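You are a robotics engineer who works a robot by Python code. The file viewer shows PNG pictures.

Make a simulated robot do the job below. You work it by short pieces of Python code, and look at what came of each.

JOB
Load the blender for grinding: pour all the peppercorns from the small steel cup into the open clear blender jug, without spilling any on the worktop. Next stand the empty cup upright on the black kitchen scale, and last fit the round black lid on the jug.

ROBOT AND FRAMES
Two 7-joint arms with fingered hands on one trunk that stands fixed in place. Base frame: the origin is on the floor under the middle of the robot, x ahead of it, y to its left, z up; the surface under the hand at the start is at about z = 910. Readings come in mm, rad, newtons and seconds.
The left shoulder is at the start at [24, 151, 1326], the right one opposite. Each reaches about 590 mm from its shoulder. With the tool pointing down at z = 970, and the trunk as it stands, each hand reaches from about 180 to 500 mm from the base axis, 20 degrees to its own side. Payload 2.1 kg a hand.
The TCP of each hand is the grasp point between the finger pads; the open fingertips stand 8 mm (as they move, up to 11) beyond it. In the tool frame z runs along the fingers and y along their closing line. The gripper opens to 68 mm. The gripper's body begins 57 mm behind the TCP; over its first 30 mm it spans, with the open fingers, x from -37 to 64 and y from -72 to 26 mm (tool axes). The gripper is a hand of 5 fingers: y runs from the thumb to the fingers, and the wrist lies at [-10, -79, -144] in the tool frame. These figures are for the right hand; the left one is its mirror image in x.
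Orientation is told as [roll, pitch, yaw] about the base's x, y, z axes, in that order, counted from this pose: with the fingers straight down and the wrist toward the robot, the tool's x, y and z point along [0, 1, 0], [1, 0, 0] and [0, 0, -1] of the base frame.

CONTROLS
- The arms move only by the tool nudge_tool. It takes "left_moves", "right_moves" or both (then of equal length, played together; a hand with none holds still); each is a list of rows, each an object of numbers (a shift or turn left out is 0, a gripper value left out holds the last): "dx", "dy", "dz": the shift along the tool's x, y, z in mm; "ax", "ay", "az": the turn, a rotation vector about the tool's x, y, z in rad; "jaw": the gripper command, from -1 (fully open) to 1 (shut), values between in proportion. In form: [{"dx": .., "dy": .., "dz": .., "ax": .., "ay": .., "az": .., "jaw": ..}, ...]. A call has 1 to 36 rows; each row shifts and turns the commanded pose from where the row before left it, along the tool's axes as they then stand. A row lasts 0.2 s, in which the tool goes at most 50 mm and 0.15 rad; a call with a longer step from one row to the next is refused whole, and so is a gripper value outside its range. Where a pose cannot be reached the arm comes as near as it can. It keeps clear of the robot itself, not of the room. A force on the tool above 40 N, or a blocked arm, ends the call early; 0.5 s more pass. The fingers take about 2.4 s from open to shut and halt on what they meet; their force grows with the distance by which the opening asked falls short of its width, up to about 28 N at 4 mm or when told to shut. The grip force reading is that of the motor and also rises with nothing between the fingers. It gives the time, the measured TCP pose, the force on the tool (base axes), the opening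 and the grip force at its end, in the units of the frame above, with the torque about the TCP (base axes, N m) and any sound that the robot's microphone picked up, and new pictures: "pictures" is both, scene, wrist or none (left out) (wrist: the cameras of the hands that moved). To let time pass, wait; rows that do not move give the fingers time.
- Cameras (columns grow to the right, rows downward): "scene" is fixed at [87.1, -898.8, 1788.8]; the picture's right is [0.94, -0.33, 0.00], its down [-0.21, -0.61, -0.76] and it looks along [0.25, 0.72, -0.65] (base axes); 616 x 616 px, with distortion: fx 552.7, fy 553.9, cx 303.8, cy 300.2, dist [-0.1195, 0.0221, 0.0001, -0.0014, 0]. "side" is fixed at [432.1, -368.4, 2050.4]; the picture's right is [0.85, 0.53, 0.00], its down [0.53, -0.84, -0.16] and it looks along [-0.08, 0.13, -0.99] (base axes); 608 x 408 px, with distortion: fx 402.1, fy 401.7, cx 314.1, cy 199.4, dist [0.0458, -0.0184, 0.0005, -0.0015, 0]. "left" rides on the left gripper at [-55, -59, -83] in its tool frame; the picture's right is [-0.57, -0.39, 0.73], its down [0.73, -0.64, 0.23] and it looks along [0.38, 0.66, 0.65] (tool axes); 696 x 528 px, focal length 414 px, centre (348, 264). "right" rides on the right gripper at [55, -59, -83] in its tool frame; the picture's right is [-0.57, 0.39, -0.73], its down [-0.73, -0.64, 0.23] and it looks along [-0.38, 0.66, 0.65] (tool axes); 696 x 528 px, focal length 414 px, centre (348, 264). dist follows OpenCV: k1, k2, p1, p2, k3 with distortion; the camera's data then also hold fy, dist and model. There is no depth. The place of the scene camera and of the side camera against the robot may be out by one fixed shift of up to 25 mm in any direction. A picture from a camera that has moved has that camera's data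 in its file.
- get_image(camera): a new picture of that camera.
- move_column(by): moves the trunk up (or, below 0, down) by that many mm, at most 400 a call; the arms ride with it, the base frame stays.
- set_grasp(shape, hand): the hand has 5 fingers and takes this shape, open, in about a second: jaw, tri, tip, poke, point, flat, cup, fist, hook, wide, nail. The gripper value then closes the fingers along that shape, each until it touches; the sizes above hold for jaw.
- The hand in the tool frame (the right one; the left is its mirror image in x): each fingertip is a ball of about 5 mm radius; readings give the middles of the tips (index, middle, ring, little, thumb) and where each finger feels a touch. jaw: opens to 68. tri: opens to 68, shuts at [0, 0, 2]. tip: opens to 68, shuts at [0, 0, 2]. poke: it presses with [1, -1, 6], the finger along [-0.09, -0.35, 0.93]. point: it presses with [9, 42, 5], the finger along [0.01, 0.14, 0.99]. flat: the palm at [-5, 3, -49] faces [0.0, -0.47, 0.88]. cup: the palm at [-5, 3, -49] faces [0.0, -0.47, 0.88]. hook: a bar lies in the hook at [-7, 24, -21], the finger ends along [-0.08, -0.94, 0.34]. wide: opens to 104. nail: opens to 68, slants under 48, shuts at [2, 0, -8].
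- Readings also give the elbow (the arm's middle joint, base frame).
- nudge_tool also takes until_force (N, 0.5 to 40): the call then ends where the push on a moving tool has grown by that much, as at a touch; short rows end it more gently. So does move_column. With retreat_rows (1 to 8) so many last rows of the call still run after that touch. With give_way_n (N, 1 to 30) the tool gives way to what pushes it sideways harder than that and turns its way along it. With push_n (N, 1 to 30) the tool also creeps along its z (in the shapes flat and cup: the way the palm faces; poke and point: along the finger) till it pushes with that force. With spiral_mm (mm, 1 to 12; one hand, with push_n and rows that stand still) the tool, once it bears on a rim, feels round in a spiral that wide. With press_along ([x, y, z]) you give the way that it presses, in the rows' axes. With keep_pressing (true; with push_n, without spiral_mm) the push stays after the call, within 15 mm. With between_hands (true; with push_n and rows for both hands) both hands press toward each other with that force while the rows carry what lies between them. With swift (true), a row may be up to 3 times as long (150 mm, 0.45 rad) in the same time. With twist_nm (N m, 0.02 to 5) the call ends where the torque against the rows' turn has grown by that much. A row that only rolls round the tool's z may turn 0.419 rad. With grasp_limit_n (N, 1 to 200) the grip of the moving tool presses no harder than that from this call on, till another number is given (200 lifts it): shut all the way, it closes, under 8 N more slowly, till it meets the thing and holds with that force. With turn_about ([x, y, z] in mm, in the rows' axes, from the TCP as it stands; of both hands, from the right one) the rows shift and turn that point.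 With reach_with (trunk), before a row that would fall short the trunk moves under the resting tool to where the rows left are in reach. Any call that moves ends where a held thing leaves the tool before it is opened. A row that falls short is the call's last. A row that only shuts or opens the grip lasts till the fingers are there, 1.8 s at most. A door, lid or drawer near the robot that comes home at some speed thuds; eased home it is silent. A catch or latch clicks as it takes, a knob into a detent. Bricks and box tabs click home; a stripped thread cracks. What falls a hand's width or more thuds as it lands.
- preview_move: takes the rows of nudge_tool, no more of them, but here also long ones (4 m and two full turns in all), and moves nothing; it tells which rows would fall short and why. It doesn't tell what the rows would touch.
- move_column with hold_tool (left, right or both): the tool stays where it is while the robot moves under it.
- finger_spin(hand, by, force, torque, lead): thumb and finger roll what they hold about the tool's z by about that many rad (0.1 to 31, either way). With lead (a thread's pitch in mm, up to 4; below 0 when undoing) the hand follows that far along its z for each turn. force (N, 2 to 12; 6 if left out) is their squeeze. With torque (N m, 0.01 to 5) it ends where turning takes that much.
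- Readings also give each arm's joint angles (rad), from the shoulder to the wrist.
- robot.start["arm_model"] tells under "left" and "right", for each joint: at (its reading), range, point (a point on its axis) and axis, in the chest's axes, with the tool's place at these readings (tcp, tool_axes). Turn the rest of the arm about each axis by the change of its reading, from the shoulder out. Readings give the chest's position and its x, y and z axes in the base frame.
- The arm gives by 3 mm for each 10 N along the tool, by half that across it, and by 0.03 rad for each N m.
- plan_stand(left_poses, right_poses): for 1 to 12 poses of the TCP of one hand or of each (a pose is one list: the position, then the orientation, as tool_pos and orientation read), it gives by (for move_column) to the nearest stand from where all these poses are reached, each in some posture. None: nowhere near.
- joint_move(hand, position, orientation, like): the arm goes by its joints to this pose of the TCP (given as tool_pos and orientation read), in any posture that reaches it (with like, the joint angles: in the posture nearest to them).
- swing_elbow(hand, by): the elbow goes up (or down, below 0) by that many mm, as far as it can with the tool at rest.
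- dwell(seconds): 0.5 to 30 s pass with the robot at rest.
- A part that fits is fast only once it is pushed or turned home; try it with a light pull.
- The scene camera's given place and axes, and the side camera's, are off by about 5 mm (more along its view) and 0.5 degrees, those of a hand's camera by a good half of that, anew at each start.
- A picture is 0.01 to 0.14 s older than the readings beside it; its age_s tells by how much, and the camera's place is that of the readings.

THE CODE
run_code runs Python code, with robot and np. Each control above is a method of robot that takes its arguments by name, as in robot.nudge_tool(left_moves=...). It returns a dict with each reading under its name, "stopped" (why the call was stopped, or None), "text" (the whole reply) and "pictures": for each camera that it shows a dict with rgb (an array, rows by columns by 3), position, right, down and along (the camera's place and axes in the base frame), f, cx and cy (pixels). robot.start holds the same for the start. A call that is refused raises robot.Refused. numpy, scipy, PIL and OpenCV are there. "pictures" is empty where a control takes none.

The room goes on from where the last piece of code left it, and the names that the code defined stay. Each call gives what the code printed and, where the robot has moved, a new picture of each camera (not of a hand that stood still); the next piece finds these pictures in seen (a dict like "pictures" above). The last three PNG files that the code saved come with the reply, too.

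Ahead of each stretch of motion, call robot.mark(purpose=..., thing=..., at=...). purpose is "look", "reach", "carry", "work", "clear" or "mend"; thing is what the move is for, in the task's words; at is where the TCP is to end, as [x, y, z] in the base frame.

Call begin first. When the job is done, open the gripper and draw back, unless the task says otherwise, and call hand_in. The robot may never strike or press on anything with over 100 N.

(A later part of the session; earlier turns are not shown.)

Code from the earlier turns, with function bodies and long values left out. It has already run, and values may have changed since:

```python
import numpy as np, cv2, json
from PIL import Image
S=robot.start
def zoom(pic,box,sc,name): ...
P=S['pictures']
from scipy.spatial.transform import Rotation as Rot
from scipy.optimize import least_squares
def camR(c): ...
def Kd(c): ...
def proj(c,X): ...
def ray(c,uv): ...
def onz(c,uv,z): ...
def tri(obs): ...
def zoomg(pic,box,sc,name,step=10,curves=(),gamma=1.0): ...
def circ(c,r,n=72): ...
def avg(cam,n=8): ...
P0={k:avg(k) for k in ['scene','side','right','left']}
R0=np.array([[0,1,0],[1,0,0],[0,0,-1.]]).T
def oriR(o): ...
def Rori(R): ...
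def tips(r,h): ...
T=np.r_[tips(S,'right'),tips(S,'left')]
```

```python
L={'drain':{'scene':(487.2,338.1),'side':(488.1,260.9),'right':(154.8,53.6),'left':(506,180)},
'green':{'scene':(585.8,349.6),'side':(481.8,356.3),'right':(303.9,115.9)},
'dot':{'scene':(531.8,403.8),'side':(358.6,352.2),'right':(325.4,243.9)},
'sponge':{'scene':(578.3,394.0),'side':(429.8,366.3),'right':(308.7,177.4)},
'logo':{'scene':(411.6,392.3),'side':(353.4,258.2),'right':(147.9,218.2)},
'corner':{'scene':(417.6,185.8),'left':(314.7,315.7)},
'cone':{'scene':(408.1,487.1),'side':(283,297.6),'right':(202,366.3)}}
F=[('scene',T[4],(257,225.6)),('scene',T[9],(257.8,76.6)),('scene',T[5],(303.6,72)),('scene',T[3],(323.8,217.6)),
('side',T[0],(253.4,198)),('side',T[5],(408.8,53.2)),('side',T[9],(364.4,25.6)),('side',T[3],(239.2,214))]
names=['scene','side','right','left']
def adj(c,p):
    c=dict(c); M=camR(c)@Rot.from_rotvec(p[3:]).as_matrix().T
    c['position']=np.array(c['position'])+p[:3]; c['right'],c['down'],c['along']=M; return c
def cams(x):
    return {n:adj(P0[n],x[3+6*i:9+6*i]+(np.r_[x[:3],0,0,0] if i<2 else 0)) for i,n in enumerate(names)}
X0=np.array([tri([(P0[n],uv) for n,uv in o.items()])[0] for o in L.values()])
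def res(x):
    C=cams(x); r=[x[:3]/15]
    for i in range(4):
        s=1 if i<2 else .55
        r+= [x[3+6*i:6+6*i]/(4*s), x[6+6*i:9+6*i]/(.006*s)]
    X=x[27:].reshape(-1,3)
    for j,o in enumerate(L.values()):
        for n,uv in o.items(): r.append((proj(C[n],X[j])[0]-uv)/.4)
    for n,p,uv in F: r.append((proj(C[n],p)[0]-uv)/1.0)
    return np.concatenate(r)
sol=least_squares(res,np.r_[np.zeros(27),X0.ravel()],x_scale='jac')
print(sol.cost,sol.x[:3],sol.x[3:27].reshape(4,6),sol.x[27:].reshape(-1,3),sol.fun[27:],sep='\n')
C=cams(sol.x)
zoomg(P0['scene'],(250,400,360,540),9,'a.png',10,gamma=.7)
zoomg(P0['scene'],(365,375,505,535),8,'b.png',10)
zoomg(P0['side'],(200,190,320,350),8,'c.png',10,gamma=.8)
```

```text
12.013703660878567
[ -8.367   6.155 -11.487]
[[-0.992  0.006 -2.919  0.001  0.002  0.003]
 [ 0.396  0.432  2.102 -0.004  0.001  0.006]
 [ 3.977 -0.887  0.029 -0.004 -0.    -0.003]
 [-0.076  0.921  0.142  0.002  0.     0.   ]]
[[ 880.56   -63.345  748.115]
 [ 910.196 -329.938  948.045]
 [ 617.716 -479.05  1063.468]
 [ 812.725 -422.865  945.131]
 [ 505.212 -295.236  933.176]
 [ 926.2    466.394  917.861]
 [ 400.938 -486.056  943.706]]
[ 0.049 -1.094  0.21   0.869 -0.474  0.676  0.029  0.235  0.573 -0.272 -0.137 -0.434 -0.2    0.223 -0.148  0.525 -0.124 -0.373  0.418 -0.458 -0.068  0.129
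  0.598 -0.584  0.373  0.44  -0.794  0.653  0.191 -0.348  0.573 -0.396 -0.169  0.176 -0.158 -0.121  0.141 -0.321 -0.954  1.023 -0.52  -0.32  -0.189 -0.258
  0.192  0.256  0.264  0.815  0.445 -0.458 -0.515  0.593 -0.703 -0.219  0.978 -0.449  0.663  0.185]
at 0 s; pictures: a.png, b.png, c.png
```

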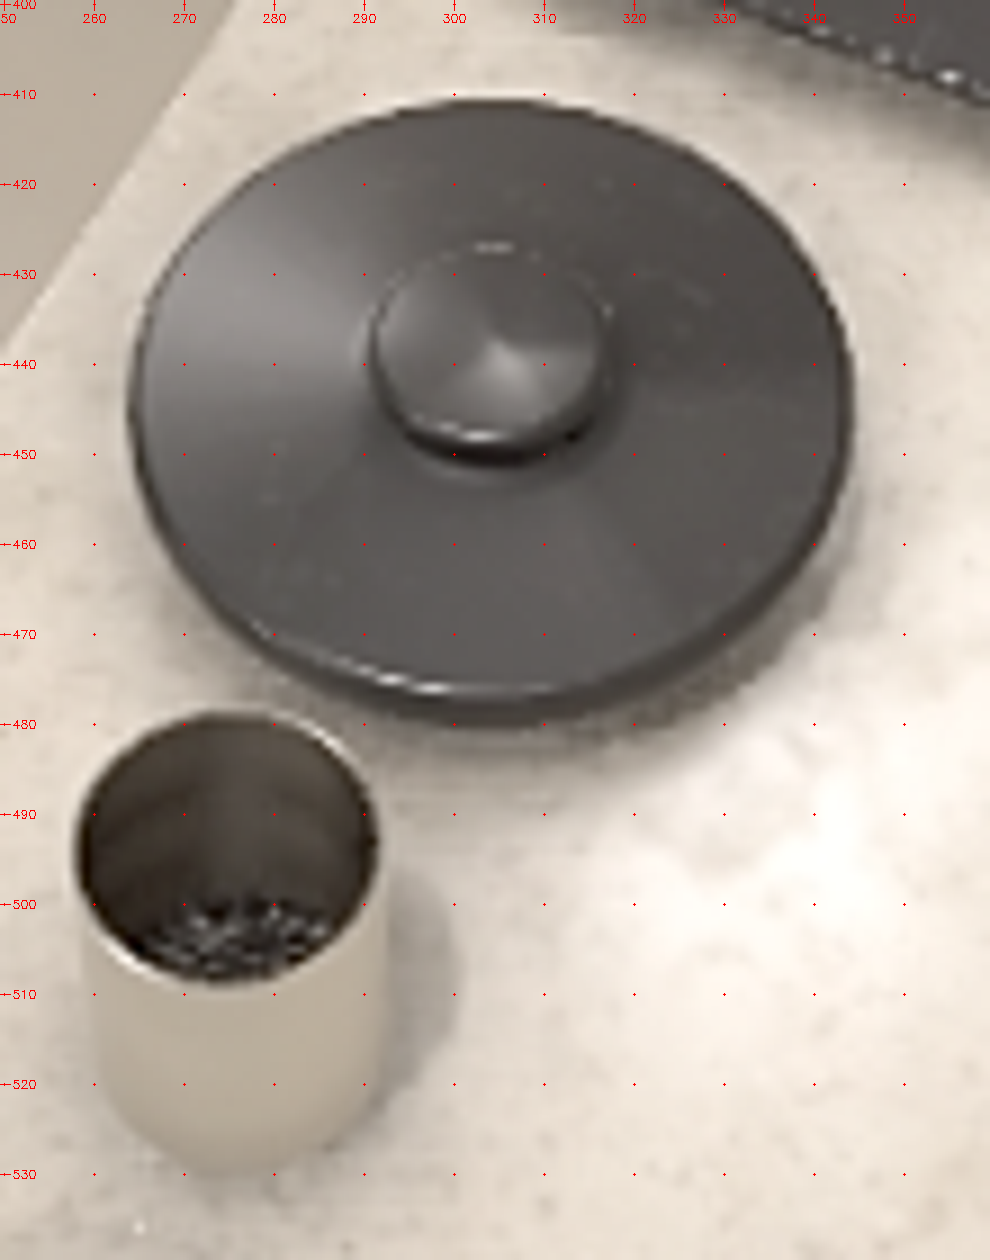

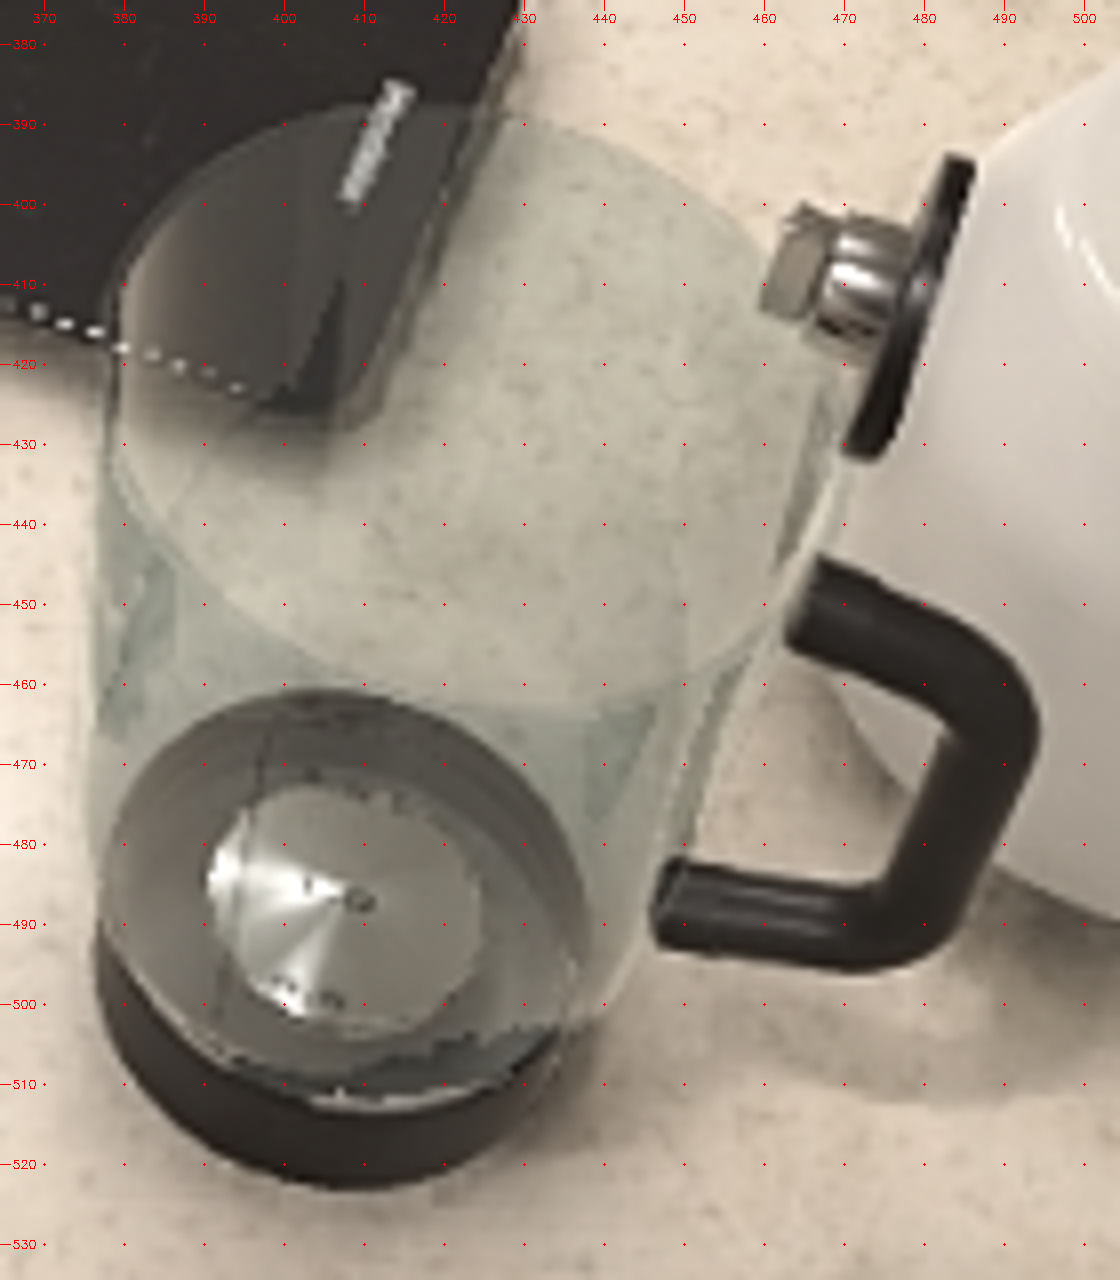

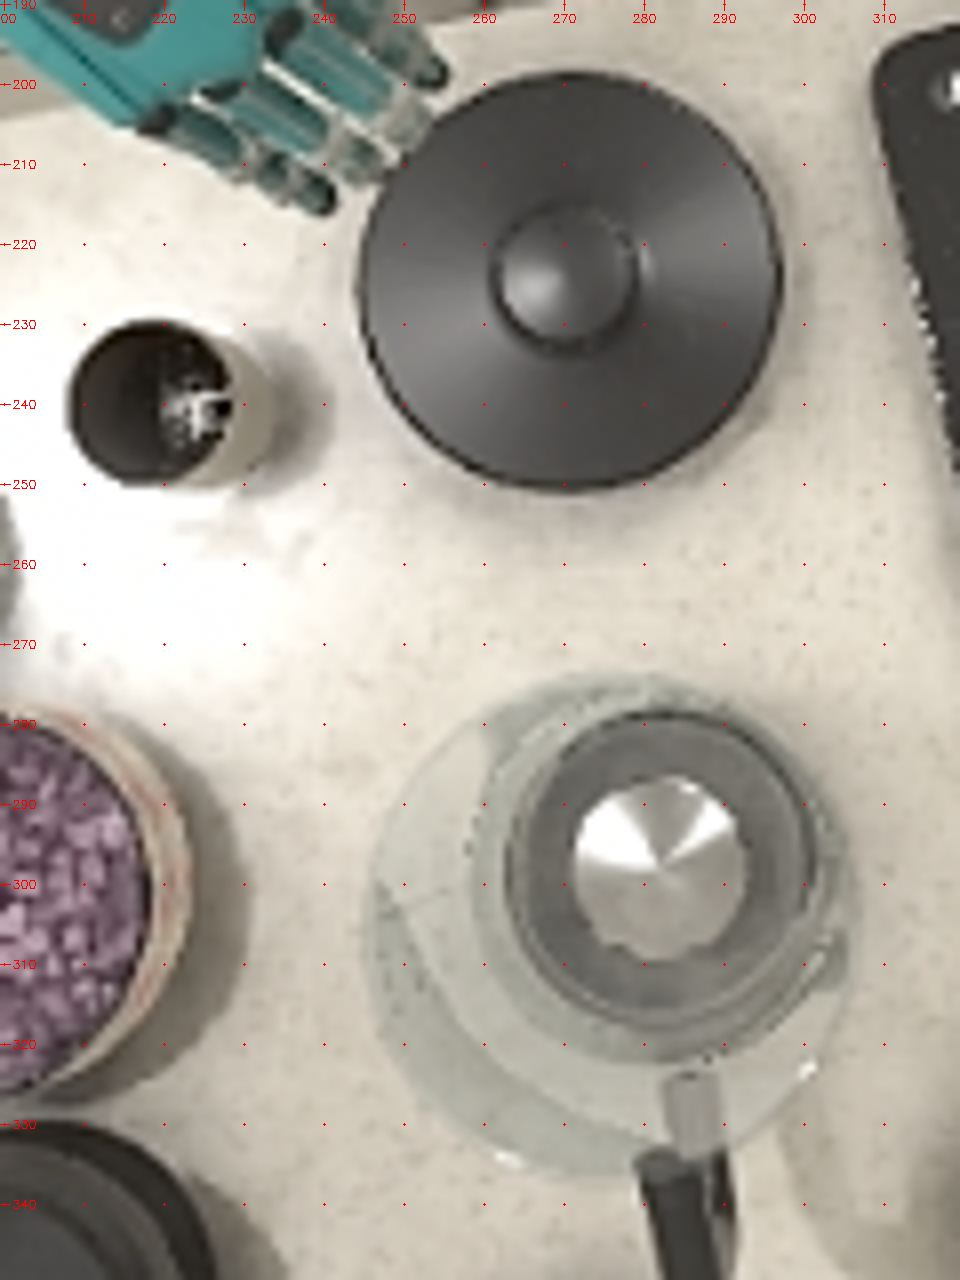

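```python
def uz(pts,box,sc): return (np.array(pts,float)+.5)/sc+np.array(box[:2])-.5
def fitc(obs,x0,fixz=None):
    def r(x):
        z=x[2] if fixz is None else fixz
        return np.concatenate([np.linalg.norm(onz(c,uv,z)[:,:2]-x[:2],axis=1)-x[3] for c,uv in obs])
    s=least_squares(r,x0); 
    if fixz is not None: s.x[2]=fixz
    return s.x,np.round(s.fun,1)
sa=((250,400),9); sb=((365,375),8); sc_=((200,190),8); rc=((0,240),3)
cup=[(C['scene'],uz([(74,845),(228,710),(381,848),(228,988),(118,750),(340,755),(335,945)],*sa)),(C['side'],uz([(66,405),(152,319),(234,403),(148,487),(90,345),(92,465)],*sc_))]
print('cup',fitc(cup,[200,-520,980,26]))
lid=[(C['scene'],uz([(128,410),(495,97),(855,395),(240,182),(750,182),(490,712)],*sa)),(C['side'],uz([(358,285),(572,69),(784,280),(568,494),(420,435),(720,430),(722,130)],*sc_)),(C['right'],uz([(60,213),(287,400),(200,260),(200,565),(0,650)],*rc))]
print('lid',fitc(lid,[300,-400,930,70]))
knob=[(C['scene'],uz([(370,345),(495,243),(613,340),(490,448)],*sa)),(C['side'],uz([(490,278),(567,203),(640,278),(565,353)],*sc_)),(C['right'],uz([(70,348),(149,410),(45,493)],*rc))]
print('knob',fitc(knob,[300,-400,950,25]))
jug=[(C['scene'],uz([(400,102),(250,143),(150,235),(640,160),(750,250),(835,420),(560,712),(300,650),(200,580),(108,380)],*sb)),(C['side'],uz([(361,930),(615,673),(860,920),(600,1180),(430,755),(440,1112),(790,745),(790,1095)],*sc_)),(C['right'],uz([(820,165),(980,350),(685,350),(930,230),(940,490),(760,515)],*rc))]
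print('jug',fitc(jug,[400,-486,1100,70]))
jb=[(C['scene'],uz([(330,689),(587,920),(150,775),(510,765)],*sb)),(C['side'],uz([(503,868),(662,710),(820,868),(660,1028)],*sc_))]
print('jugbase top',fitc(jb,[400,-486,940,50]))
print('cup bottom',onz(C['scene'],uz([(238,1175)],*sa),910),onz(C['side'],uz([(276,410)],*sc_),910))
print('jug bottom',onz(C['scene'],uz([(360,1190)],*sb),910),onz(C['right'],uz([(463,400)],*rc),910))
print('scale',onz(C['side'],uz([(690,125),(975,62),(1075,445),(780,512)],(170,170),5),931))
print('display',onz(C['side'],uz([(843,136),(748,154)],(170,170),5),931))
print('edge',onz(C['side'],uz([(0,210),(950,5)],(170,170),5),910),onz(C['scene'],uz([(0,598),(402,0)],(230,320),4),910))
zoomg(P0['scene'],(130,470,430,616),4,'a.png',20)
zoomg(P0['side'],(80,200,260,400),6,'b.png',20)
zoomg(P0['right'],(0,280,350,528),4,'c.png',20,gamma=.8)
```

```text
cup (array([ 179.953, -447.767,  987.351,   27.168]), array([-0.9,  0. ,  0.2, -0. ,  0.2, -0.3,  0.2,  0.1,  0.2, -0.1, -0.1,  0.6, -0.3]))
lid (array([ 265.918, -338.647,  936.941,   72.619]), array([-0.6,  1. ,  1. ,  0.2,  2.2,  0.9,  1.3, -0.1, -0.3,  1.4,  1.8,  0.4, -0.8,  0.6, -1.4, -3.8, -2.4, -1.5]))
knob (array([ 266.29 , -339.458,  953.009,   24.427]), array([-0.6,  0.2, -0.1, -0.1,  2. ,  0.2, -0.1,  1.9,  0.3, -2. , -1.8]))
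jug (array([ 400.233, -486.308, 1119.983,   67.558]), array([ 1.4,  0.2, -1.4,  0.4, -1.1, -0.9,  0.7, -0.7, -0.2, -1.3,  1.6,  0.2,  1.5,  0.6,  1. ,  0.5,  1.2,  0.4,  0.9,  0.5, -0.7, -4. ,  0.7, -1.5]))
jugbase top (array([ 400.279, -486.609,  943.938,   51.347]), array([ 1. , -1. , -1.7, -0.1,  1.2, -0.1,  1.1, -0.4]))
cup bottom [[ 172.902 -469.295  910.   ]] [[ 200.274 -432.661  910.   ]]
jug bottom [[ 385.687 -532.009  910.   ]] [[ 364.646 -450.905  910.   ]]
scale [[ 304.848 -214.585  931.   ]
 [ 420.552  -98.095  931.   ]
 [ 577.486 -250.628  931.   ]
 [ 461.277 -367.642  931.   ]]
display [[ 380.381 -173.8    931.   ]
 [ 341.052 -210.996  931.   ]]
edge [[   1.31  -461.733  910.   ]
 [ 390.89   -72.284  910.   ]] [[ 127.967 -331.473  910.   ]
 [ 439.622  -20.572  910.   ]]
at 0 s; pictures: a.png, b.png, c.png
```

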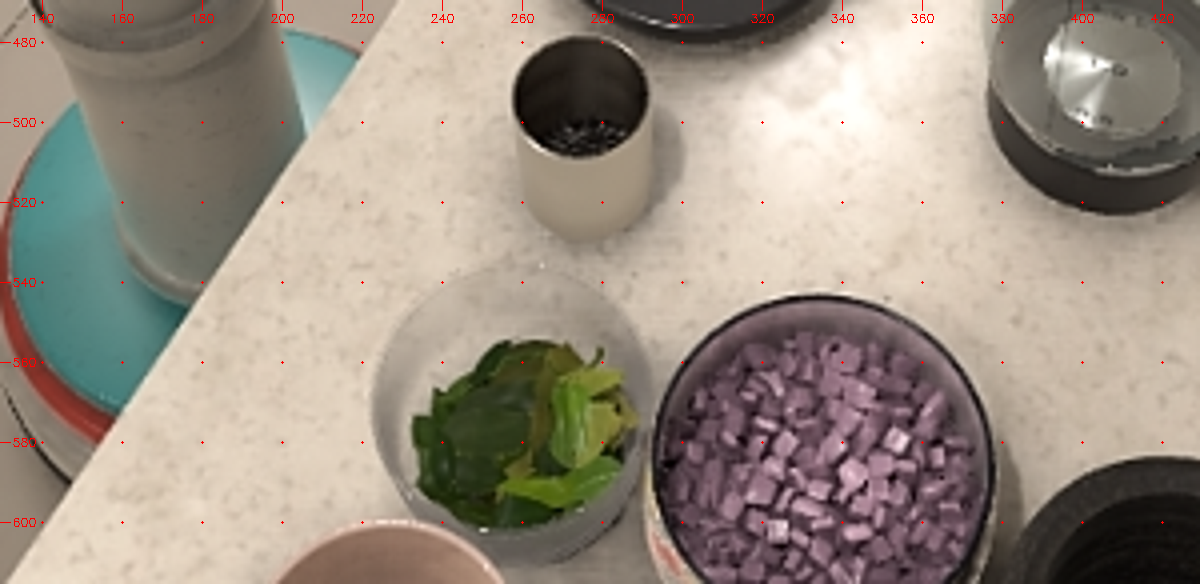

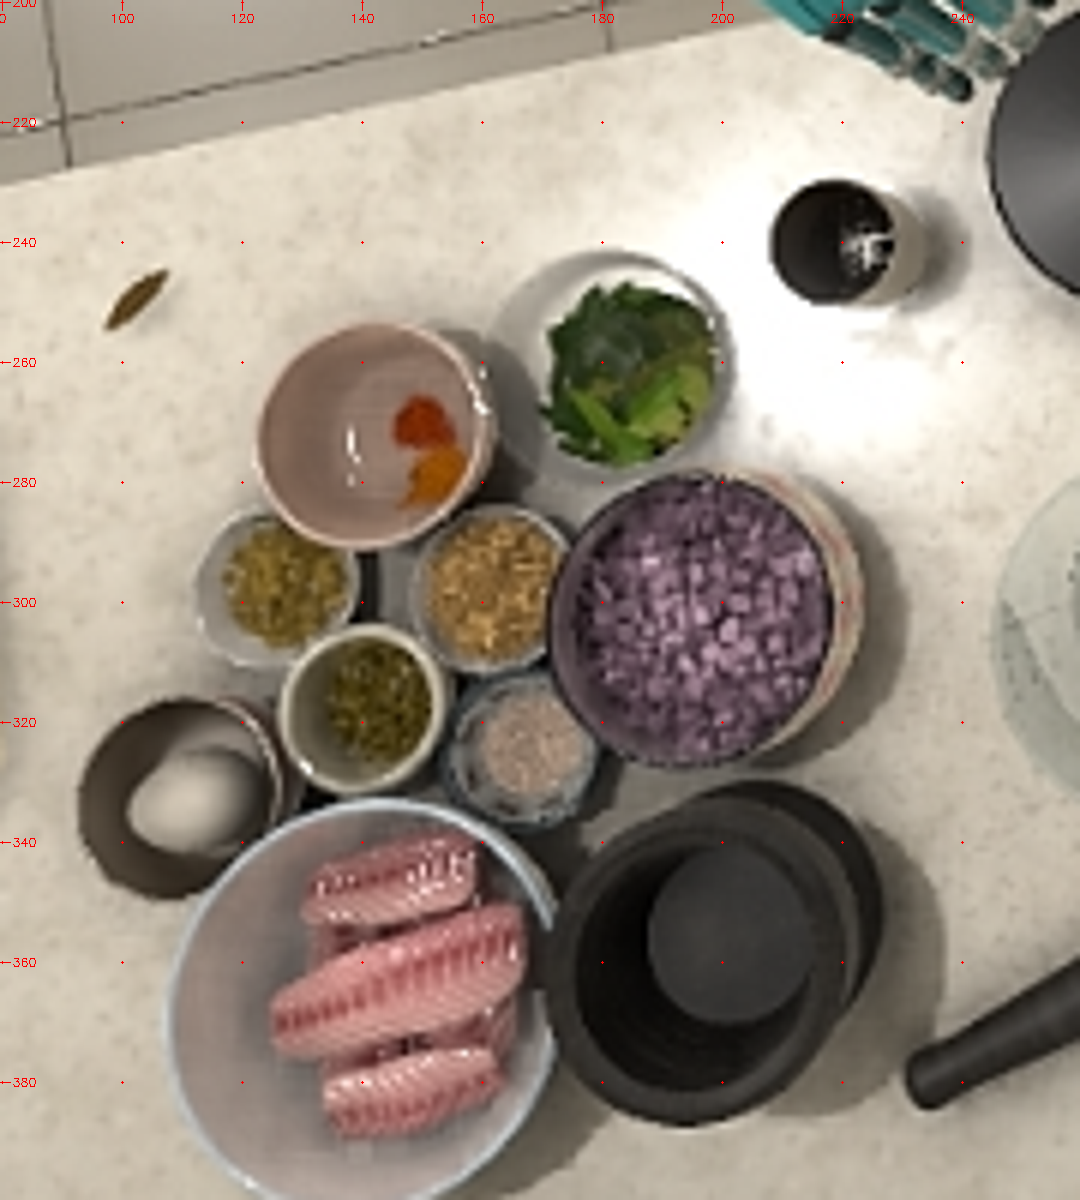

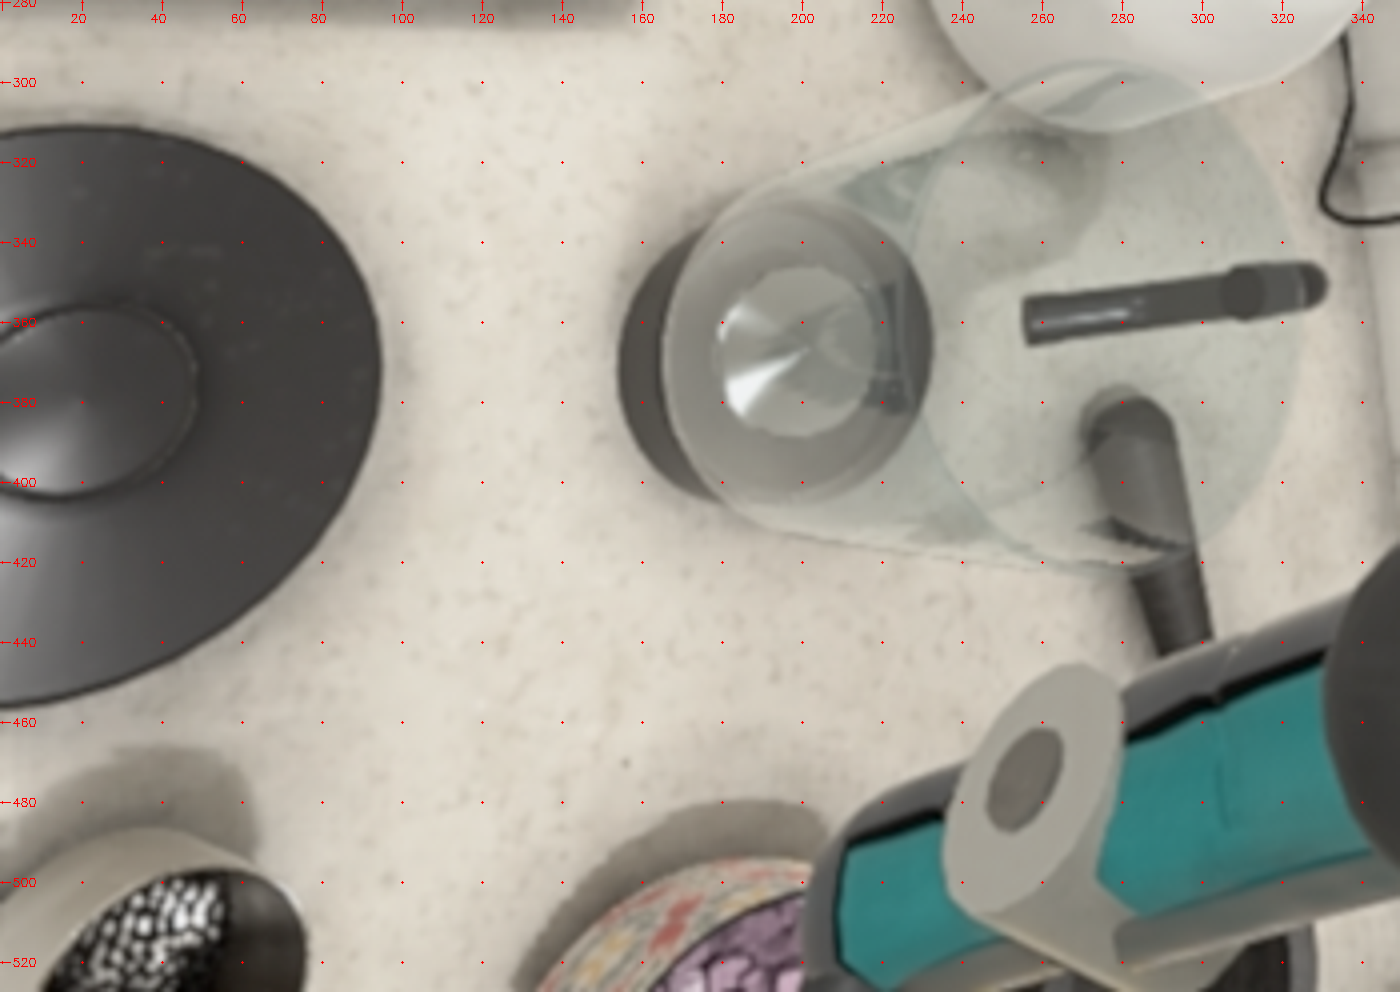

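```python
AM=S['arm_model']['right']
def fk(q,r=S,full=False):
    pts=np.array(AM['point'],float); ax=np.array(AM['axis'],float); ax/=np.linalg.norm(ax,axis=1)[:,None]
    R=np.eye(3); t=np.zeros(3); out=[]
    for i in range(7):
        out.append(R@pts[i]+t)
        Ri=Rot.from_rotvec(ax[i]*(q[i]-AM['at'][i])).as_matrix()
        t=t+R@(pts[i]-Ri@pts[i]); R=R@Ri
    CR=np.array(r['chest axes']).T; cp=np.array(r['chest position'])
    p=cp+CR@(R@np.array(AM['tcp'])+t); RR=CR@R@np.array(AM['tool_axes']).T
    if full: return p,RR,np.array(out)@CR.T+cp
    return p,RR
q0=np.array(S['right_joint angles']); print(fk(q0,full=True))
lim=np.array(AM['range'])
def ik(p,R,qi,r=S,w=2.0):
    def f(q):
        a,B=fk(q,r); return np.r_[a-p,200*Rot.from_matrix(B@R.T).as_rotvec(),w*(q-qi)]
    s=least_squares(f,np.clip(qi,lim[:,0]+.031,lim[:,1]-.031),bounds=(lim[:,0]+.03,lim[:,1]-.03)); return s.x,np.linalg.norm(s.fun[:6])
def Rz(a): return Rot.from_euler('z',a,degrees=True).as_matrix()
def sideR(head,tilt):
    # tool z heading (deg), tilted down about tool y
    h=np.radians(head);t=np.radians(tilt)
    z=np.array([np.cos(h)*np.cos(t),np.sin(h)*np.cos(t),-np.sin(t)]); y=np.array([np.sin(h),-np.cos(h),0]); return np.c_[np.cross(y,z),y,z]
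def pose6(p,R): return [float(v) for v in np.r_[p,Rori(R)]]
for yaw in (-20,-35,-50,-65):
    r=robot.plan_stand(right_poses=[pose6([400,-486,1140],Rz(yaw)@R0),pose6([400,-486,1180],Rz(yaw)@R0),pose6([266,-339,945],Rz(yaw)@R0)]); print(yaw,r['text'])
    print(ik(np.array([400,-486,1140]),Rz(yaw)@R0,q0))
for head in (10,-10,-30):
  for tilt in (15,30):
    R=sideR(head,tilt); q=q0
    Rv=Rot.from_matrix(R@R0.T).as_rotvec(); p0=np.array(S['right_tool_pos']); p1=np.array([180,-448,962])
    for s in np.linspace(0,1,15): q,e=ik(p0+s*(p1-p0),Rot.from_rotvec(Rv*s).as_matrix()@R0,q)
    print(head,tilt,q,round(e,2),fk(q,full=True)[2][[3,5]].ravel())
```

```text
(array([ 243.51 , -331.644, 1408.411]), array([[ 0.001,  1.   ,  0.   ],
       [ 1.   , -0.001, -0.002],
       [-0.002,  0.   , -1.   ]]), array([[  24.323,  -92.098, 1326.636],
       [  24.337, -151.298, 1326.6  ],
       [  21.023, -214.534, 1343.144],
       [  30.365, -358.362, 1400.327],
       [  72.925, -369.325, 1453.922],
       [ 164.16 , -341.23 , 1552.299],
       [ 197.337, -341.35 , 1508.305]]))
-20 by: None
(array([ 1.271,  0.853, -0.31 ,  0.253,  0.819, -0.959, -0.48 ]), np.float64(11.29002452416135))
-35 by: None
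(array([ 1.278,  0.823, -0.379,  0.272,  0.655, -0.93 , -0.1  ]), np.float64(4.1802389124033486))
-50 by: None
(array([ 1.28 ,  0.791, -0.451,  0.301,  0.478, -0.963,  0.299]), np.float64(2.0648472516569947))
-65 by: None
(array([ 1.319,  0.744, -0.55 ,  0.266,  0.341, -1.019,  0.656]), np.float64(4.9627168030170585))
10 15 [ 0.11   0.335  1.8    0.622  1.426 -1.135 -0.763] 0.09 [  36.388 -246.569 1128.778   26.828 -394.431  989.736]
10 30 [ 0.094  0.155  1.613  1.084  1.207 -0.967 -0.468] 0.03 [  38.928 -210.156 1115.228   38.618 -392.394 1025.368]
-10 15 [ 0.243  0.039  1.817  1.039  1.51  -0.848 -0.692] 0.04 [  66.407 -184.53  1113.335   54.354 -345.318  989.685]
-10 30 [ 0.118 -0.063  1.515  1.331  1.16  -0.566 -0.241] 0.03 [  47.322 -162.823 1108.211   66.158 -347.403 1025.379]
-30 15 [ 0.386 -0.11   1.838  1.165  1.81  -0.548 -0.964] 0.06 [  96.873 -151.809 1119.007   97.024 -308.555  989.705]
-30 30 [ 0.17  -0.185  1.402  1.413  0.559 -0.141  0.452] 0.02 [  61.376 -135.838 1110.397  107.425 -314.534 1025.358]
at 0 s; pictures: scene, side
```

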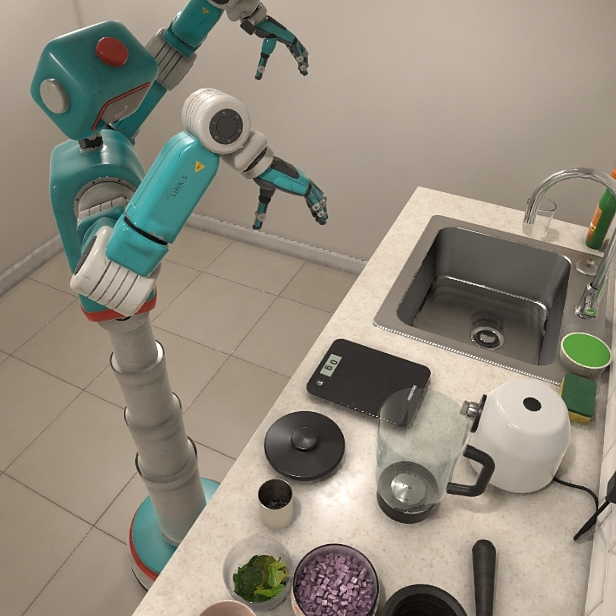

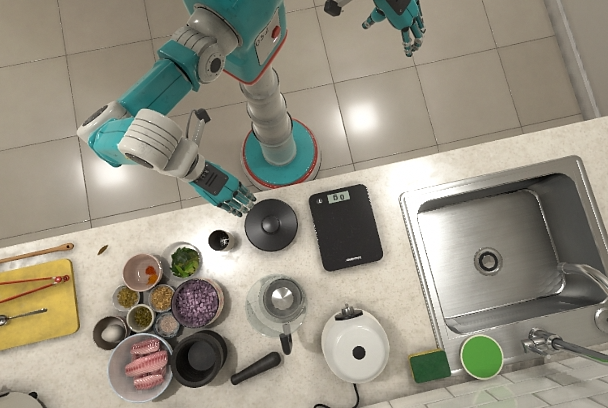

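```python
s1=((130,470),4); s2=((80,200),6)
print('leaf',fitc([(C['scene'],uz([(372,410),(520,261),(420,300),(620,310),(655,390),(483,531),(400,485)],*s1)),(C['side'],uz([(615,250),(720,350),(486,365),(600,478),(690,290),(525,285)],*s2))],[140,-540,950,55]))
print('onion',fitc([(C['scene'],uz([(652,460),(820,294),(997,470),(700,345),(940,340)],*s1)),(C['side'],uz([(548,625),(700,474),(835,615),(685,769)],*s2))],[230,-600,980,65]))
def lidR(yaw,roll,pitch):
    # roll: wrist toward tool -x ; pitch: wrist toward tool -y
    return Rz(yaw)@R0@Rot.from_euler('x',-pitch,degrees=True).as_matrix()@Rot.from_euler('y',roll,degrees=True).as_matrix()
W=np.array([-10,-79,-144.])
for roll,pitch in [(0,5),(0,10),(15,0),(15,5),(20,0),(25,0),(20,5),(30,0)]:
    w=lidR(0,roll,pitch)@W; yaw=-41.7-np.degrees(np.arctan2(-w[1],-w[0]))
    R=lidR(yaw,roll,pitch)
    out=[]
    for d in (0,8,16):
        p=np.array([400+.75*d,-486-.66*d,1140])
        out.append(robot.plan_stand(right_poses=[pose6(p,R),pose6(p+[0,0,35],R)])['text'])
    print(roll,pitch,round(yaw,1),R@W,out,ik(np.array([400,-486,1140]),R,q0,w=.3))
pc=P0['right']
zoomg(pc,(180,180,540,528),3,'a.png',20,[(proj(pc,T[:5]),(255,255,0)),(proj(C['right'],T[:5]),(0,255,0))],gamma=.7)
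```

```text
leaf (array([ 123.137, -546.619,  971.534,   50.294]), array([ 0.1,  0.5, -0.2, -0.1,  2.4,  0.4,  0.4,  0.2,  0.4,  0.1, -2.6, -1.5, -0. ]))
onion (array([ 220.481, -610.597,  983.979,   60.407]), array([ 0.3, -0. ,  0.1, -0.3,  0.3, -0.1,  0.2, -0.2, -0.1]))
0 5 -48.0 [-68.538  61.066 136.567] ['by: None', 'by: None', 'by: None'] (array([ 1.026,  0.862, -0.313,  0.653,  0.453, -1.017,  0.387]), np.float64(0.005542218548804611))
0 10 -47.3 [-77.121  68.712 128.094] ['by: None', 'by: None', 'by: None'] (array([ 0.861,  0.894, -0.237,  0.846,  0.417, -0.995,  0.474]), np.float64(0.003295659693986559))
15 0 -72.4 [-68.607  61.126 136.505] ['by: None', 'by: None', 'by: None'] (array([ 1.022,  0.853, -0.281,  0.654,  0.384, -1.087,  0.891]), np.float64(0.005291411055154504))
15 5 -69.1 [-76.179  67.873 129.1  ] ['by: None', 'by: None', 'by: None'] (array([ 0.873,  0.877, -0.207,  0.827,  0.36 , -1.065,  0.901]), np.float64(0.003345176731723843))
20 0 -78.3 [-73.462  65.452 131.896] ['by: None', 'by: None', 'by: None'] (array([ 0.921,  0.865, -0.218,  0.772,  0.354, -1.105,  1.065]), np.float64(0.003770972937064467))
25 0 -83.2 [-78.769  70.18  126.282] ['by: -100.0', 'by: None', 'by: None'] (array([ 0.826,  0.869, -0.154,  0.874,  0.32 , -1.106,  1.219]), np.float64(0.002993321867869515))
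20 5 -74.7 [-80.328  71.569 124.508] ['by: 0.0', 'by: None', 'by: None'] (array([ 0.801,  0.878, -0.157,  0.901,  0.323, -1.067,  1.055]), np.float64(0.0028639344272051058))
30 0 -87.3 [-84.298  75.106 119.708] ['by: -100.0', 'by: -100.0', 'by: None'] (array([ 0.736,  0.864, -0.088,  0.963,  0.276, -1.094,  1.354]), np.float64(0.00261097445279592))
at 0 s; pictures: scene, side, a.png
```

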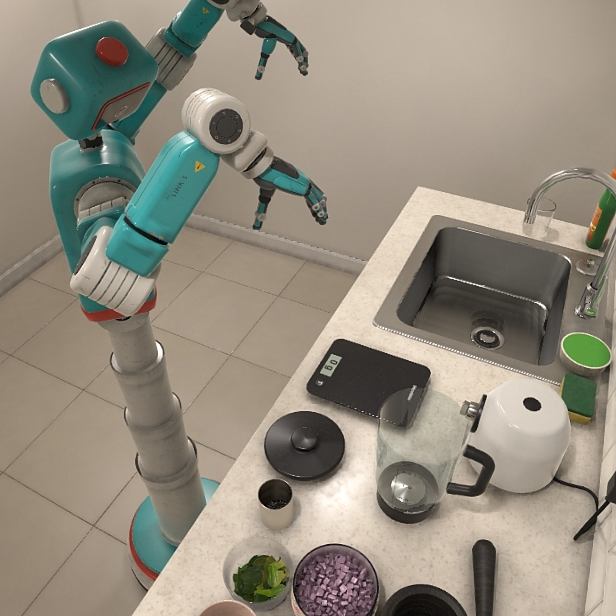

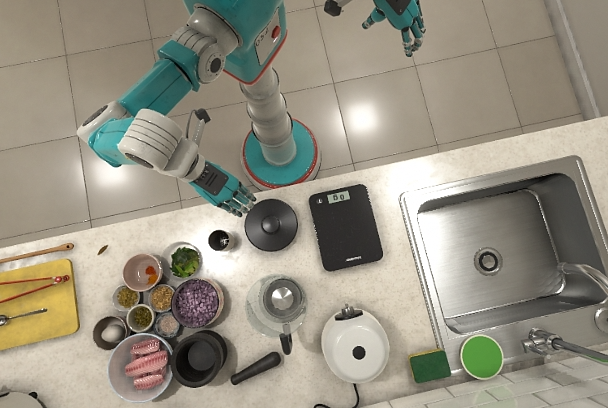

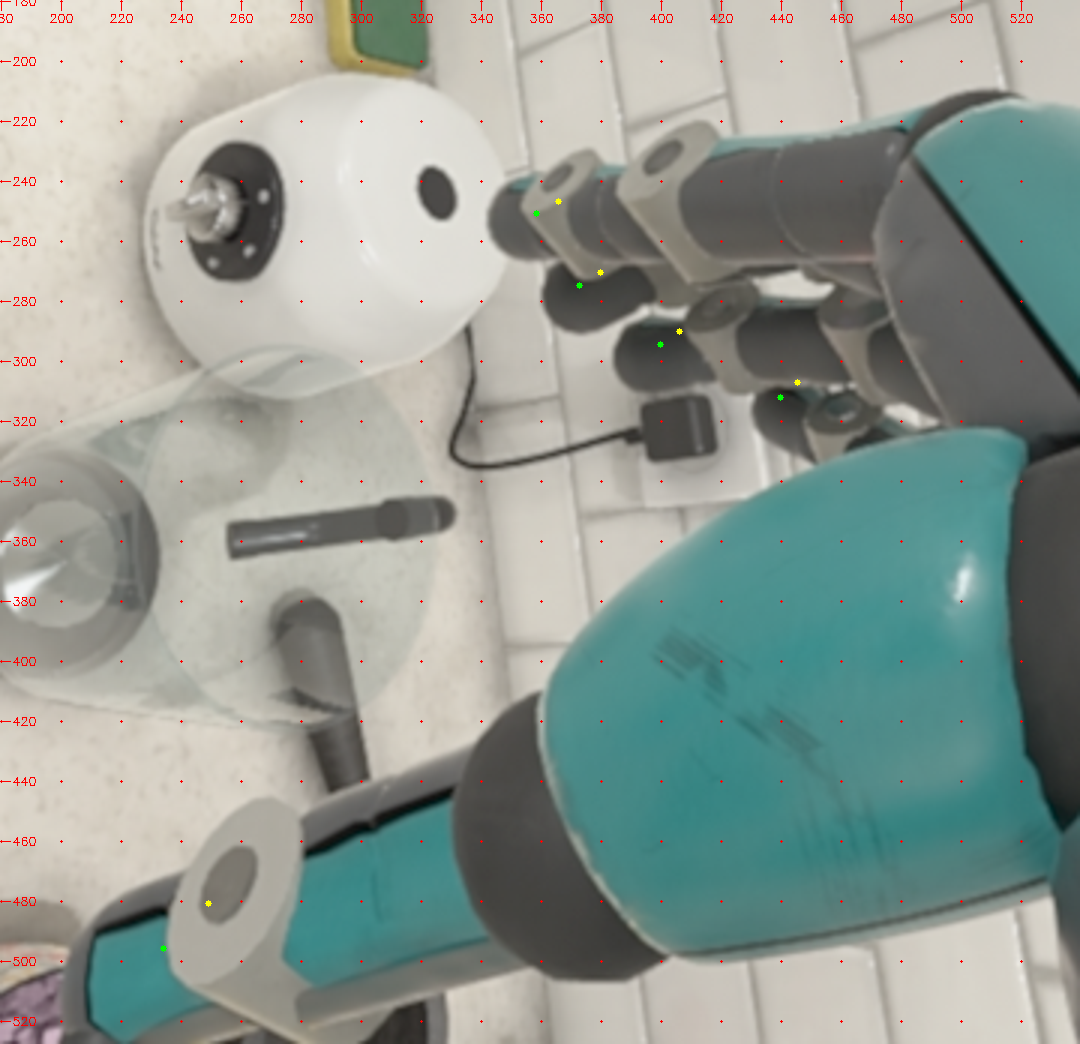

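```python
F2=[('right',T[0],(356,253),2),('right',T[1],(373.5,277.5),2),('right',T[2],(397.5,298),2),('right',T[4],(225,502),4)]
def res2(x):
    C=cams(x); return np.concatenate([res(x)]+[(proj(C[n],p)[0]-uv)/s for n,p,uv,s in F2])
sol=least_squares(res2,sol.x,x_scale='jac'); print(sol.cost,sol.x[:3],sol.x[3:27].reshape(4,6),sol.x[27:].reshape(-1,3),sol.fun[-8:],sep='\n')
C=cams(sol.x)
def rebind(obs): return [(C[n],uv) for n,(c,uv) in zip(['scene','side','right'],obs)]
for n,o,x0 in [('cup',cup,[180,-448,987,27]),('lid',lid,[266,-339,937,72]),('knob',knob,[266,-339,953,24]),('jug',jug,[400,-486,1120,68])]: print(n,fitc(rebind(o),x0)[0])
def cur(r): return np.array(r['right_tool_pos'],float),oriR(r['right_orientation'])
def rows_from(p,R,poses,jaws=None):
    rows=[]
    for i,(p1,R1) in enumerate(poses):
        d=R.T@(p1-p); a=Rot.from_matrix(R.T@R1).as_rotvec()
        row=dict(zip(['dx','dy','dz','ax','ay','az'],[float(v) for v in np.r_[d,a]]))
        if jaws is not None and jaws[i] is not None: row['jaw']=float(jaws[i])
        rows.append(row); p,R=p1,R1
    return rows
p0,Rs=cur(S)
for roll,pitch in [(0,0),(0,5),(10,0),(15,0),(20,0),(25,0)]:
    w=lidR(0,roll,pitch)@W; yaw=-41.7-np.degrees(np.arctan2(-w[1],-w[0]))
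    R=lidR(yaw,roll,pitch)
    ps=[(np.array([266,-339,945.]),R),(np.array([290,-370,1175.]),R),(np.array([400,-486,1175.]),R)]+[(np.array([400+.75*d,-486-.66*d,1140]),R) for d in (0,5,10,15,20,25,30)]
    r=robot.preview_move(right_moves=rows_from(p0,Rs,ps)); print(roll,pitch,r['text'])
print(r.keys())
```

```text
14.191228605250513
[ -8.394   6.578 -11.613]
[[-0.681  0.26  -2.89   0.001  0.002  0.003]
 [ 0.084  0.207  2.064 -0.004  0.     0.006]
 [ 5.394 -0.99   0.269 -0.004  0.001 -0.003]
 [ 0.018  1.074  0.184  0.003 -0.     0.001]]
[[ 881.313  -62.834  747.775]
 [ 910.881 -329.455  947.964]
 [ 618.291 -478.64  1063.667]
 [ 813.408 -422.409  945.12 ]
 [ 505.843 -295.017  933.415]
 [ 927.245  467.701  917.134]
 [ 401.716 -485.797  943.891]]
[ 0.137  0.17  -1.223 -0.136  0.355 -0.437  1.129 -0.   ]
cup [ 180.62  -447.658  987.447   27.146]
lid [ 266.631 -338.534  937.006   72.608]
knob [ 266.997 -339.332  953.066   24.433]
jug [ 400.827 -486.088 1120.257   67.522]
0 0 right hand would fall short: row 5, 6, 7, 8, 9, 10 (row 5: the arm is stretched; short by 6.0 mm and 0.0 rad; no clear posture reaches the last pose from here; with reach_with the robot looks for a place from which the rows are in reach)
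right fingertips at the last pose, as now bent (base frame): [[449.0, -531.0, 1138.0], [442.0, -539.0, 1137.0], [433.0, -546.0, 1140.0], [424.0, -551.0, 1152.0], [396.0, -476.0, 1139.0]]
0 5 right hand would fall short: row 7, 8, 9, 10 (row 7: the arm is stretched; short by 5.0 mm and 0.0 rad; no clear posture reaches the last pose from here; with reach_with the robot looks for a place from which the rows are in reach)
right fingertips at the last pose, as now bent (base frame): [[449.0, -530.0, 1142.0], [442.0, -539.0, 1141.0], [433.0, -546.0, 1144.0], [424.0, -550.0, 1156.0], [395.0, -476.0, 1136.0]]
10 0 right hand would fall short: row 6, 7, 8, 9, 10 (row 6: the arm is stretched; short by 4.0 mm and 0.0 rad; no clear posture reaches the last pose from here; with reach_with the robot looks for a place from which the rows are in reach)
right fingertips at the last pose, as now bent (base frame): [[441.0, -538.0, 1139.0], [431.0, -544.0, 1136.0], [421.0, -548.0, 1137.0], [409.0, -551.0, 1147.0], [405.0, -470.0, 1139.0]]
15 0 right hand would fall short: row 7, 8, 9, 10 (row 7: the arm is stretched; short by 5.0 mm and 0.0 rad; no clear posture reaches the last pose from here; with reach_with the robot looks for a place from which the rows are in reach)
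right fingertips at the last pose, as now bent (base frame): [[437.0, -540.0, 1139.0], [427.0, -544.0, 1135.0], [416.0, -548.0, 1135.0], [403.0, -550.0, 1144.0], [410.0, -468.0, 1139.0]]
20 0 right hand would fall short: row 8, 9, 10 (row 8: the arm is stretched; short by 4.0 mm and 0.0 rad; no clear posture reaches the last pose from here; with reach_with the robot looks for a place from which the rows are in reach)
right fingertips at the last pose, as now bent (base frame): [[433.0, -542.0, 1140.0], [423.0, -545.0, 1135.0], [412.0, -547.0, 1134.0], [398.0, -548.0, 1142.0], [413.0, -467.0, 1139.0]]
25 0 right hand would fall short: row 10 (row 10: the arm is stretched; short by 8.0 mm and 0.0 rad; the last pose is in reach with the trunk moved by -50.0 mm; with reach_with the robot looks for a place from which the rows are in reach)
right fingertips at the last pose, as now bent (base frame): [[430.0, -542.0, 1140.0], [420.0, -544.0, 1135.0], [409.0, -546.0, 1133.0], [395.0, -545.0, 1139.0], [417.0, -466.0, 1139.0]]
dict_keys(['stopped', 'text', 'right hand would fall short', 'right fingertips at the last pose, as now bent (base frame)', 'pictures'])
at 0 s; pictures: scene, side
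```

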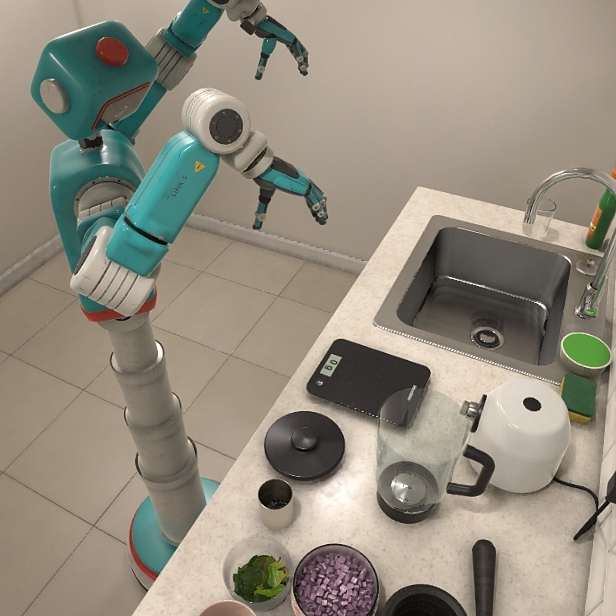

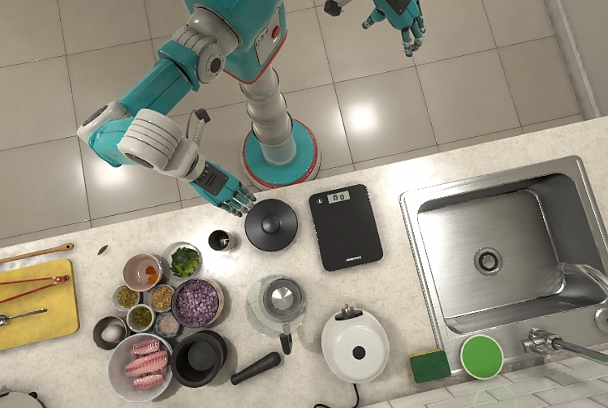

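```python
JUG=np.array([400.8,-486.1,1120.3]); CUP=np.array([180.6,-447.7,987.4]); ZT=912.
def cupgrasp(head=-35,tilt=18,z=958,deep=5):
    R=sideR(head,tilt); h=np.array([np.cos(np.radians(head)),np.sin(np.radians(head)),0])
    return np.r_[CUP[:2],z]+deep*h,R
pg,Rg=cupgrasp()
def pourpose(th,lip,head=-8,pd=45):
    # cup frame: origin rim centre, axes = base axes at grasp
    Ry=Rz(head-HEAD0); d=np.array([np.cos(np.radians(pd)),np.sin(np.radians(pd)),0]); u=np.cross([0,0,1],d)
    Rt=Rot.from_rotvec(u*np.radians(th)).as_matrix()
    rim=lip-Rt@(27.5*d); Rc=Rt@Ry
    return rim+Rc@(pg-CUP),Rc@Rg,rim,Rc
HEAD0=-35
HP={'cam':((55,-59,-83),22),'camb':((62,-71,-95),24),'thumb':((0,-33,2),8),'th2':((0,-33,-20),10),'th3':((0,-28,-50),16),'idx':((4,33,3),7),'kn':((10,25,-40),10),'little':((-28,31,-10),7),'flange':((-10,-30,-85),32),'w7':((-10,-46,-100),38),'wrist':((-10,-79,-144),50)}
def djug(X):
    X=np.atleast_2d(X); a=np.linalg.norm(X[:,:2]-JUG[:2],axis=1)-68; b=X[:,2]-JUG[2]
    return np.where(b>0,np.hypot(a,b),np.abs(a))
def lipat(th,pd=45):
    d=np.array([np.cos(np.radians(pd)),np.sin(np.radians(pd)),0])
    h=np.interp(th,[0,30,45,60,75,90,105,135],[95,85,74,60,43,28,20,18]); b=np.interp(th,[0,45,75,90,135],[60,32,22,20,10])
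    return JUG+[0,0,h]-b*d
q=np.array([.3,-.1,1.6,1.2,1.5,-.5,-.8]); q,e=ik(pg,Rg,q); print(q,e)
ps=[(pg-70*Rg[:,2],Rg),(pg,Rg),(pg+[0,0,150],Rg)]
for th in (0,30,45,60,75,90,105,120,135):
    p,R,rim,Rc=pourpose(th,lipat(th)); q,e=ik(p,R,q); ps.append((p,R))
    cp=np.concatenate([circ((0,0,-h),27.5,24) for h in (0,20,40,60,76)])@Rc.T+rim
    cl={k:round(float(djug(p+R@np.array(v[0]))[0]-v[1])) for k,v in HP.items()}
    print(th,p.round(),q,round(e,1),'cup',djug(cp).min().round(),sorted(cl.items(),key=lambda t:t[1])[:3])
for head in (0,15,30):
    R=sideR(head,18)
    r=robot.preview_move(right_moves=rows_from(p0,Rs,ps+ps[-2:-9:-2]+[(np.array([441,-233,1100.]),R)]+[(np.array([441+d,-233,978.]),R) for d in (0,10,20,30)])); print(head,len(ps)+5,r['text'])
```

```text
[ 0.491 -0.103  1.929  1.168  1.795 -0.494 -1.079] 0.050527745206101246
0 [ 344. -549. 1186.] [ 1.228  0.353  1.719  1.244  0.092 -0.826 -0.131] 0.1 cup 19.0 [('thumb', 58), ('little', 60), ('th2', 62)]
30 [ 349. -544. 1192.] [ 1.105  0.251  1.498  1.319  0.079 -0.657 -0.348] 0.0 cup 22.0 [('thumb', 51), ('th2', 60), ('th3', 75)]
45 [ 354. -538. 1191.] [ 1.025  0.209  1.39   1.331  0.066 -0.547 -0.45 ] 0.0 cup 27.0 [('thumb', 45), ('th2', 55), ('th3', 71)]
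60 [ 358. -535. 1187.] [ 0.933  0.187  1.283  1.32   0.045 -0.428 -0.542] 0.0 cup 32.0 [('thumb', 37), ('th2', 47), ('th3', 64)]
75 [ 364. -529. 1179.] [ 0.847  0.174  1.183  1.283 -0.001 -0.292 -0.623] 0.0 cup 30.0 [('thumb', 28), ('th2', 38), ('cam', 49)]
90 [ 369. -524. 1173.] [ 0.783  0.172  1.103  1.231 -0.079 -0.159 -0.706] 0.0 cup 29.0 [('thumb', 22), ('cam', 24), ('camb', 28)]
105 [ 376. -516. 1172.] [ 0.759  0.161  1.052  1.18  -0.188 -0.043 -0.811] 0.0 cup 33.0 [('cam', 7), ('camb', 16), ('thumb', 24)]
120 [ 385. -508. 1175.] [ 0.755  0.149  1.019  1.138 -0.306  0.049 -0.937] 0.0 cup 44.0 [('cam', 0), ('camb', 13), ('thumb', 32)]
135 [ 394. -498. 1176.] [ 0.757  0.141  1.001  1.078 -0.419  0.143 -1.079] 0.0 cup 52.0 [('cam', -2), ('camb', 11), ('w7', 29)]
0 17 right hand would fall short: row 1, 17, 20, 21 (row 1: joint 4 at its end (1 is at the shoulder); short by 272.0 mm and 1.449 rad; the last pose is in reach with the trunk moved by -100.0 mm; with reach_with the robot looks for a place from which the rows are in reach)
right fingertips at the last pose, as now bent (base frame): [[473.0, -271.0, 982.0], [471.0, -272.0, 971.0], [465.0, -272.0, 961.0], [450.0, -270.0, 955.0], [471.0, -194.0, 978.0]]
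15 17 right hand would fall short: row 1, 21 (row 1: joint 4 at its end (1 is at the shoulder); short by 272.0 mm and 1.449 rad; the last pose is in reach with the trunk moved by -50.0 mm; with reach_with the robot looks for a place from which the rows are in reach)
right fingertips at the last pose, as now bent (base frame): [[483.0, -269.0, 982.0], [481.0, -270.0, 971.0], [475.0, -272.0, 961.0], [461.0, -274.0, 955.0], [461.0, -195.0, 978.0]]
30 17 right hand would fall short: row 1, 21 (row 1: joint 4 at its end (1 is at the shoulder); short by 272.0 mm and 1.449 rad; the last pose is in reach with the trunk moved by -100.0 mm; with reach_with the robot looks for a place from which the rows are in reach)
right fingertips at the last pose, as now bent (base frame): [[492.0, -264.0, 982.0], [490.0, -266.0, 971.0], [485.0, -269.0, 961.0], [471.0, -275.0, 956.0], [452.0, -198.0, 978.0]]
at 0 s; pictures: scene, side
```

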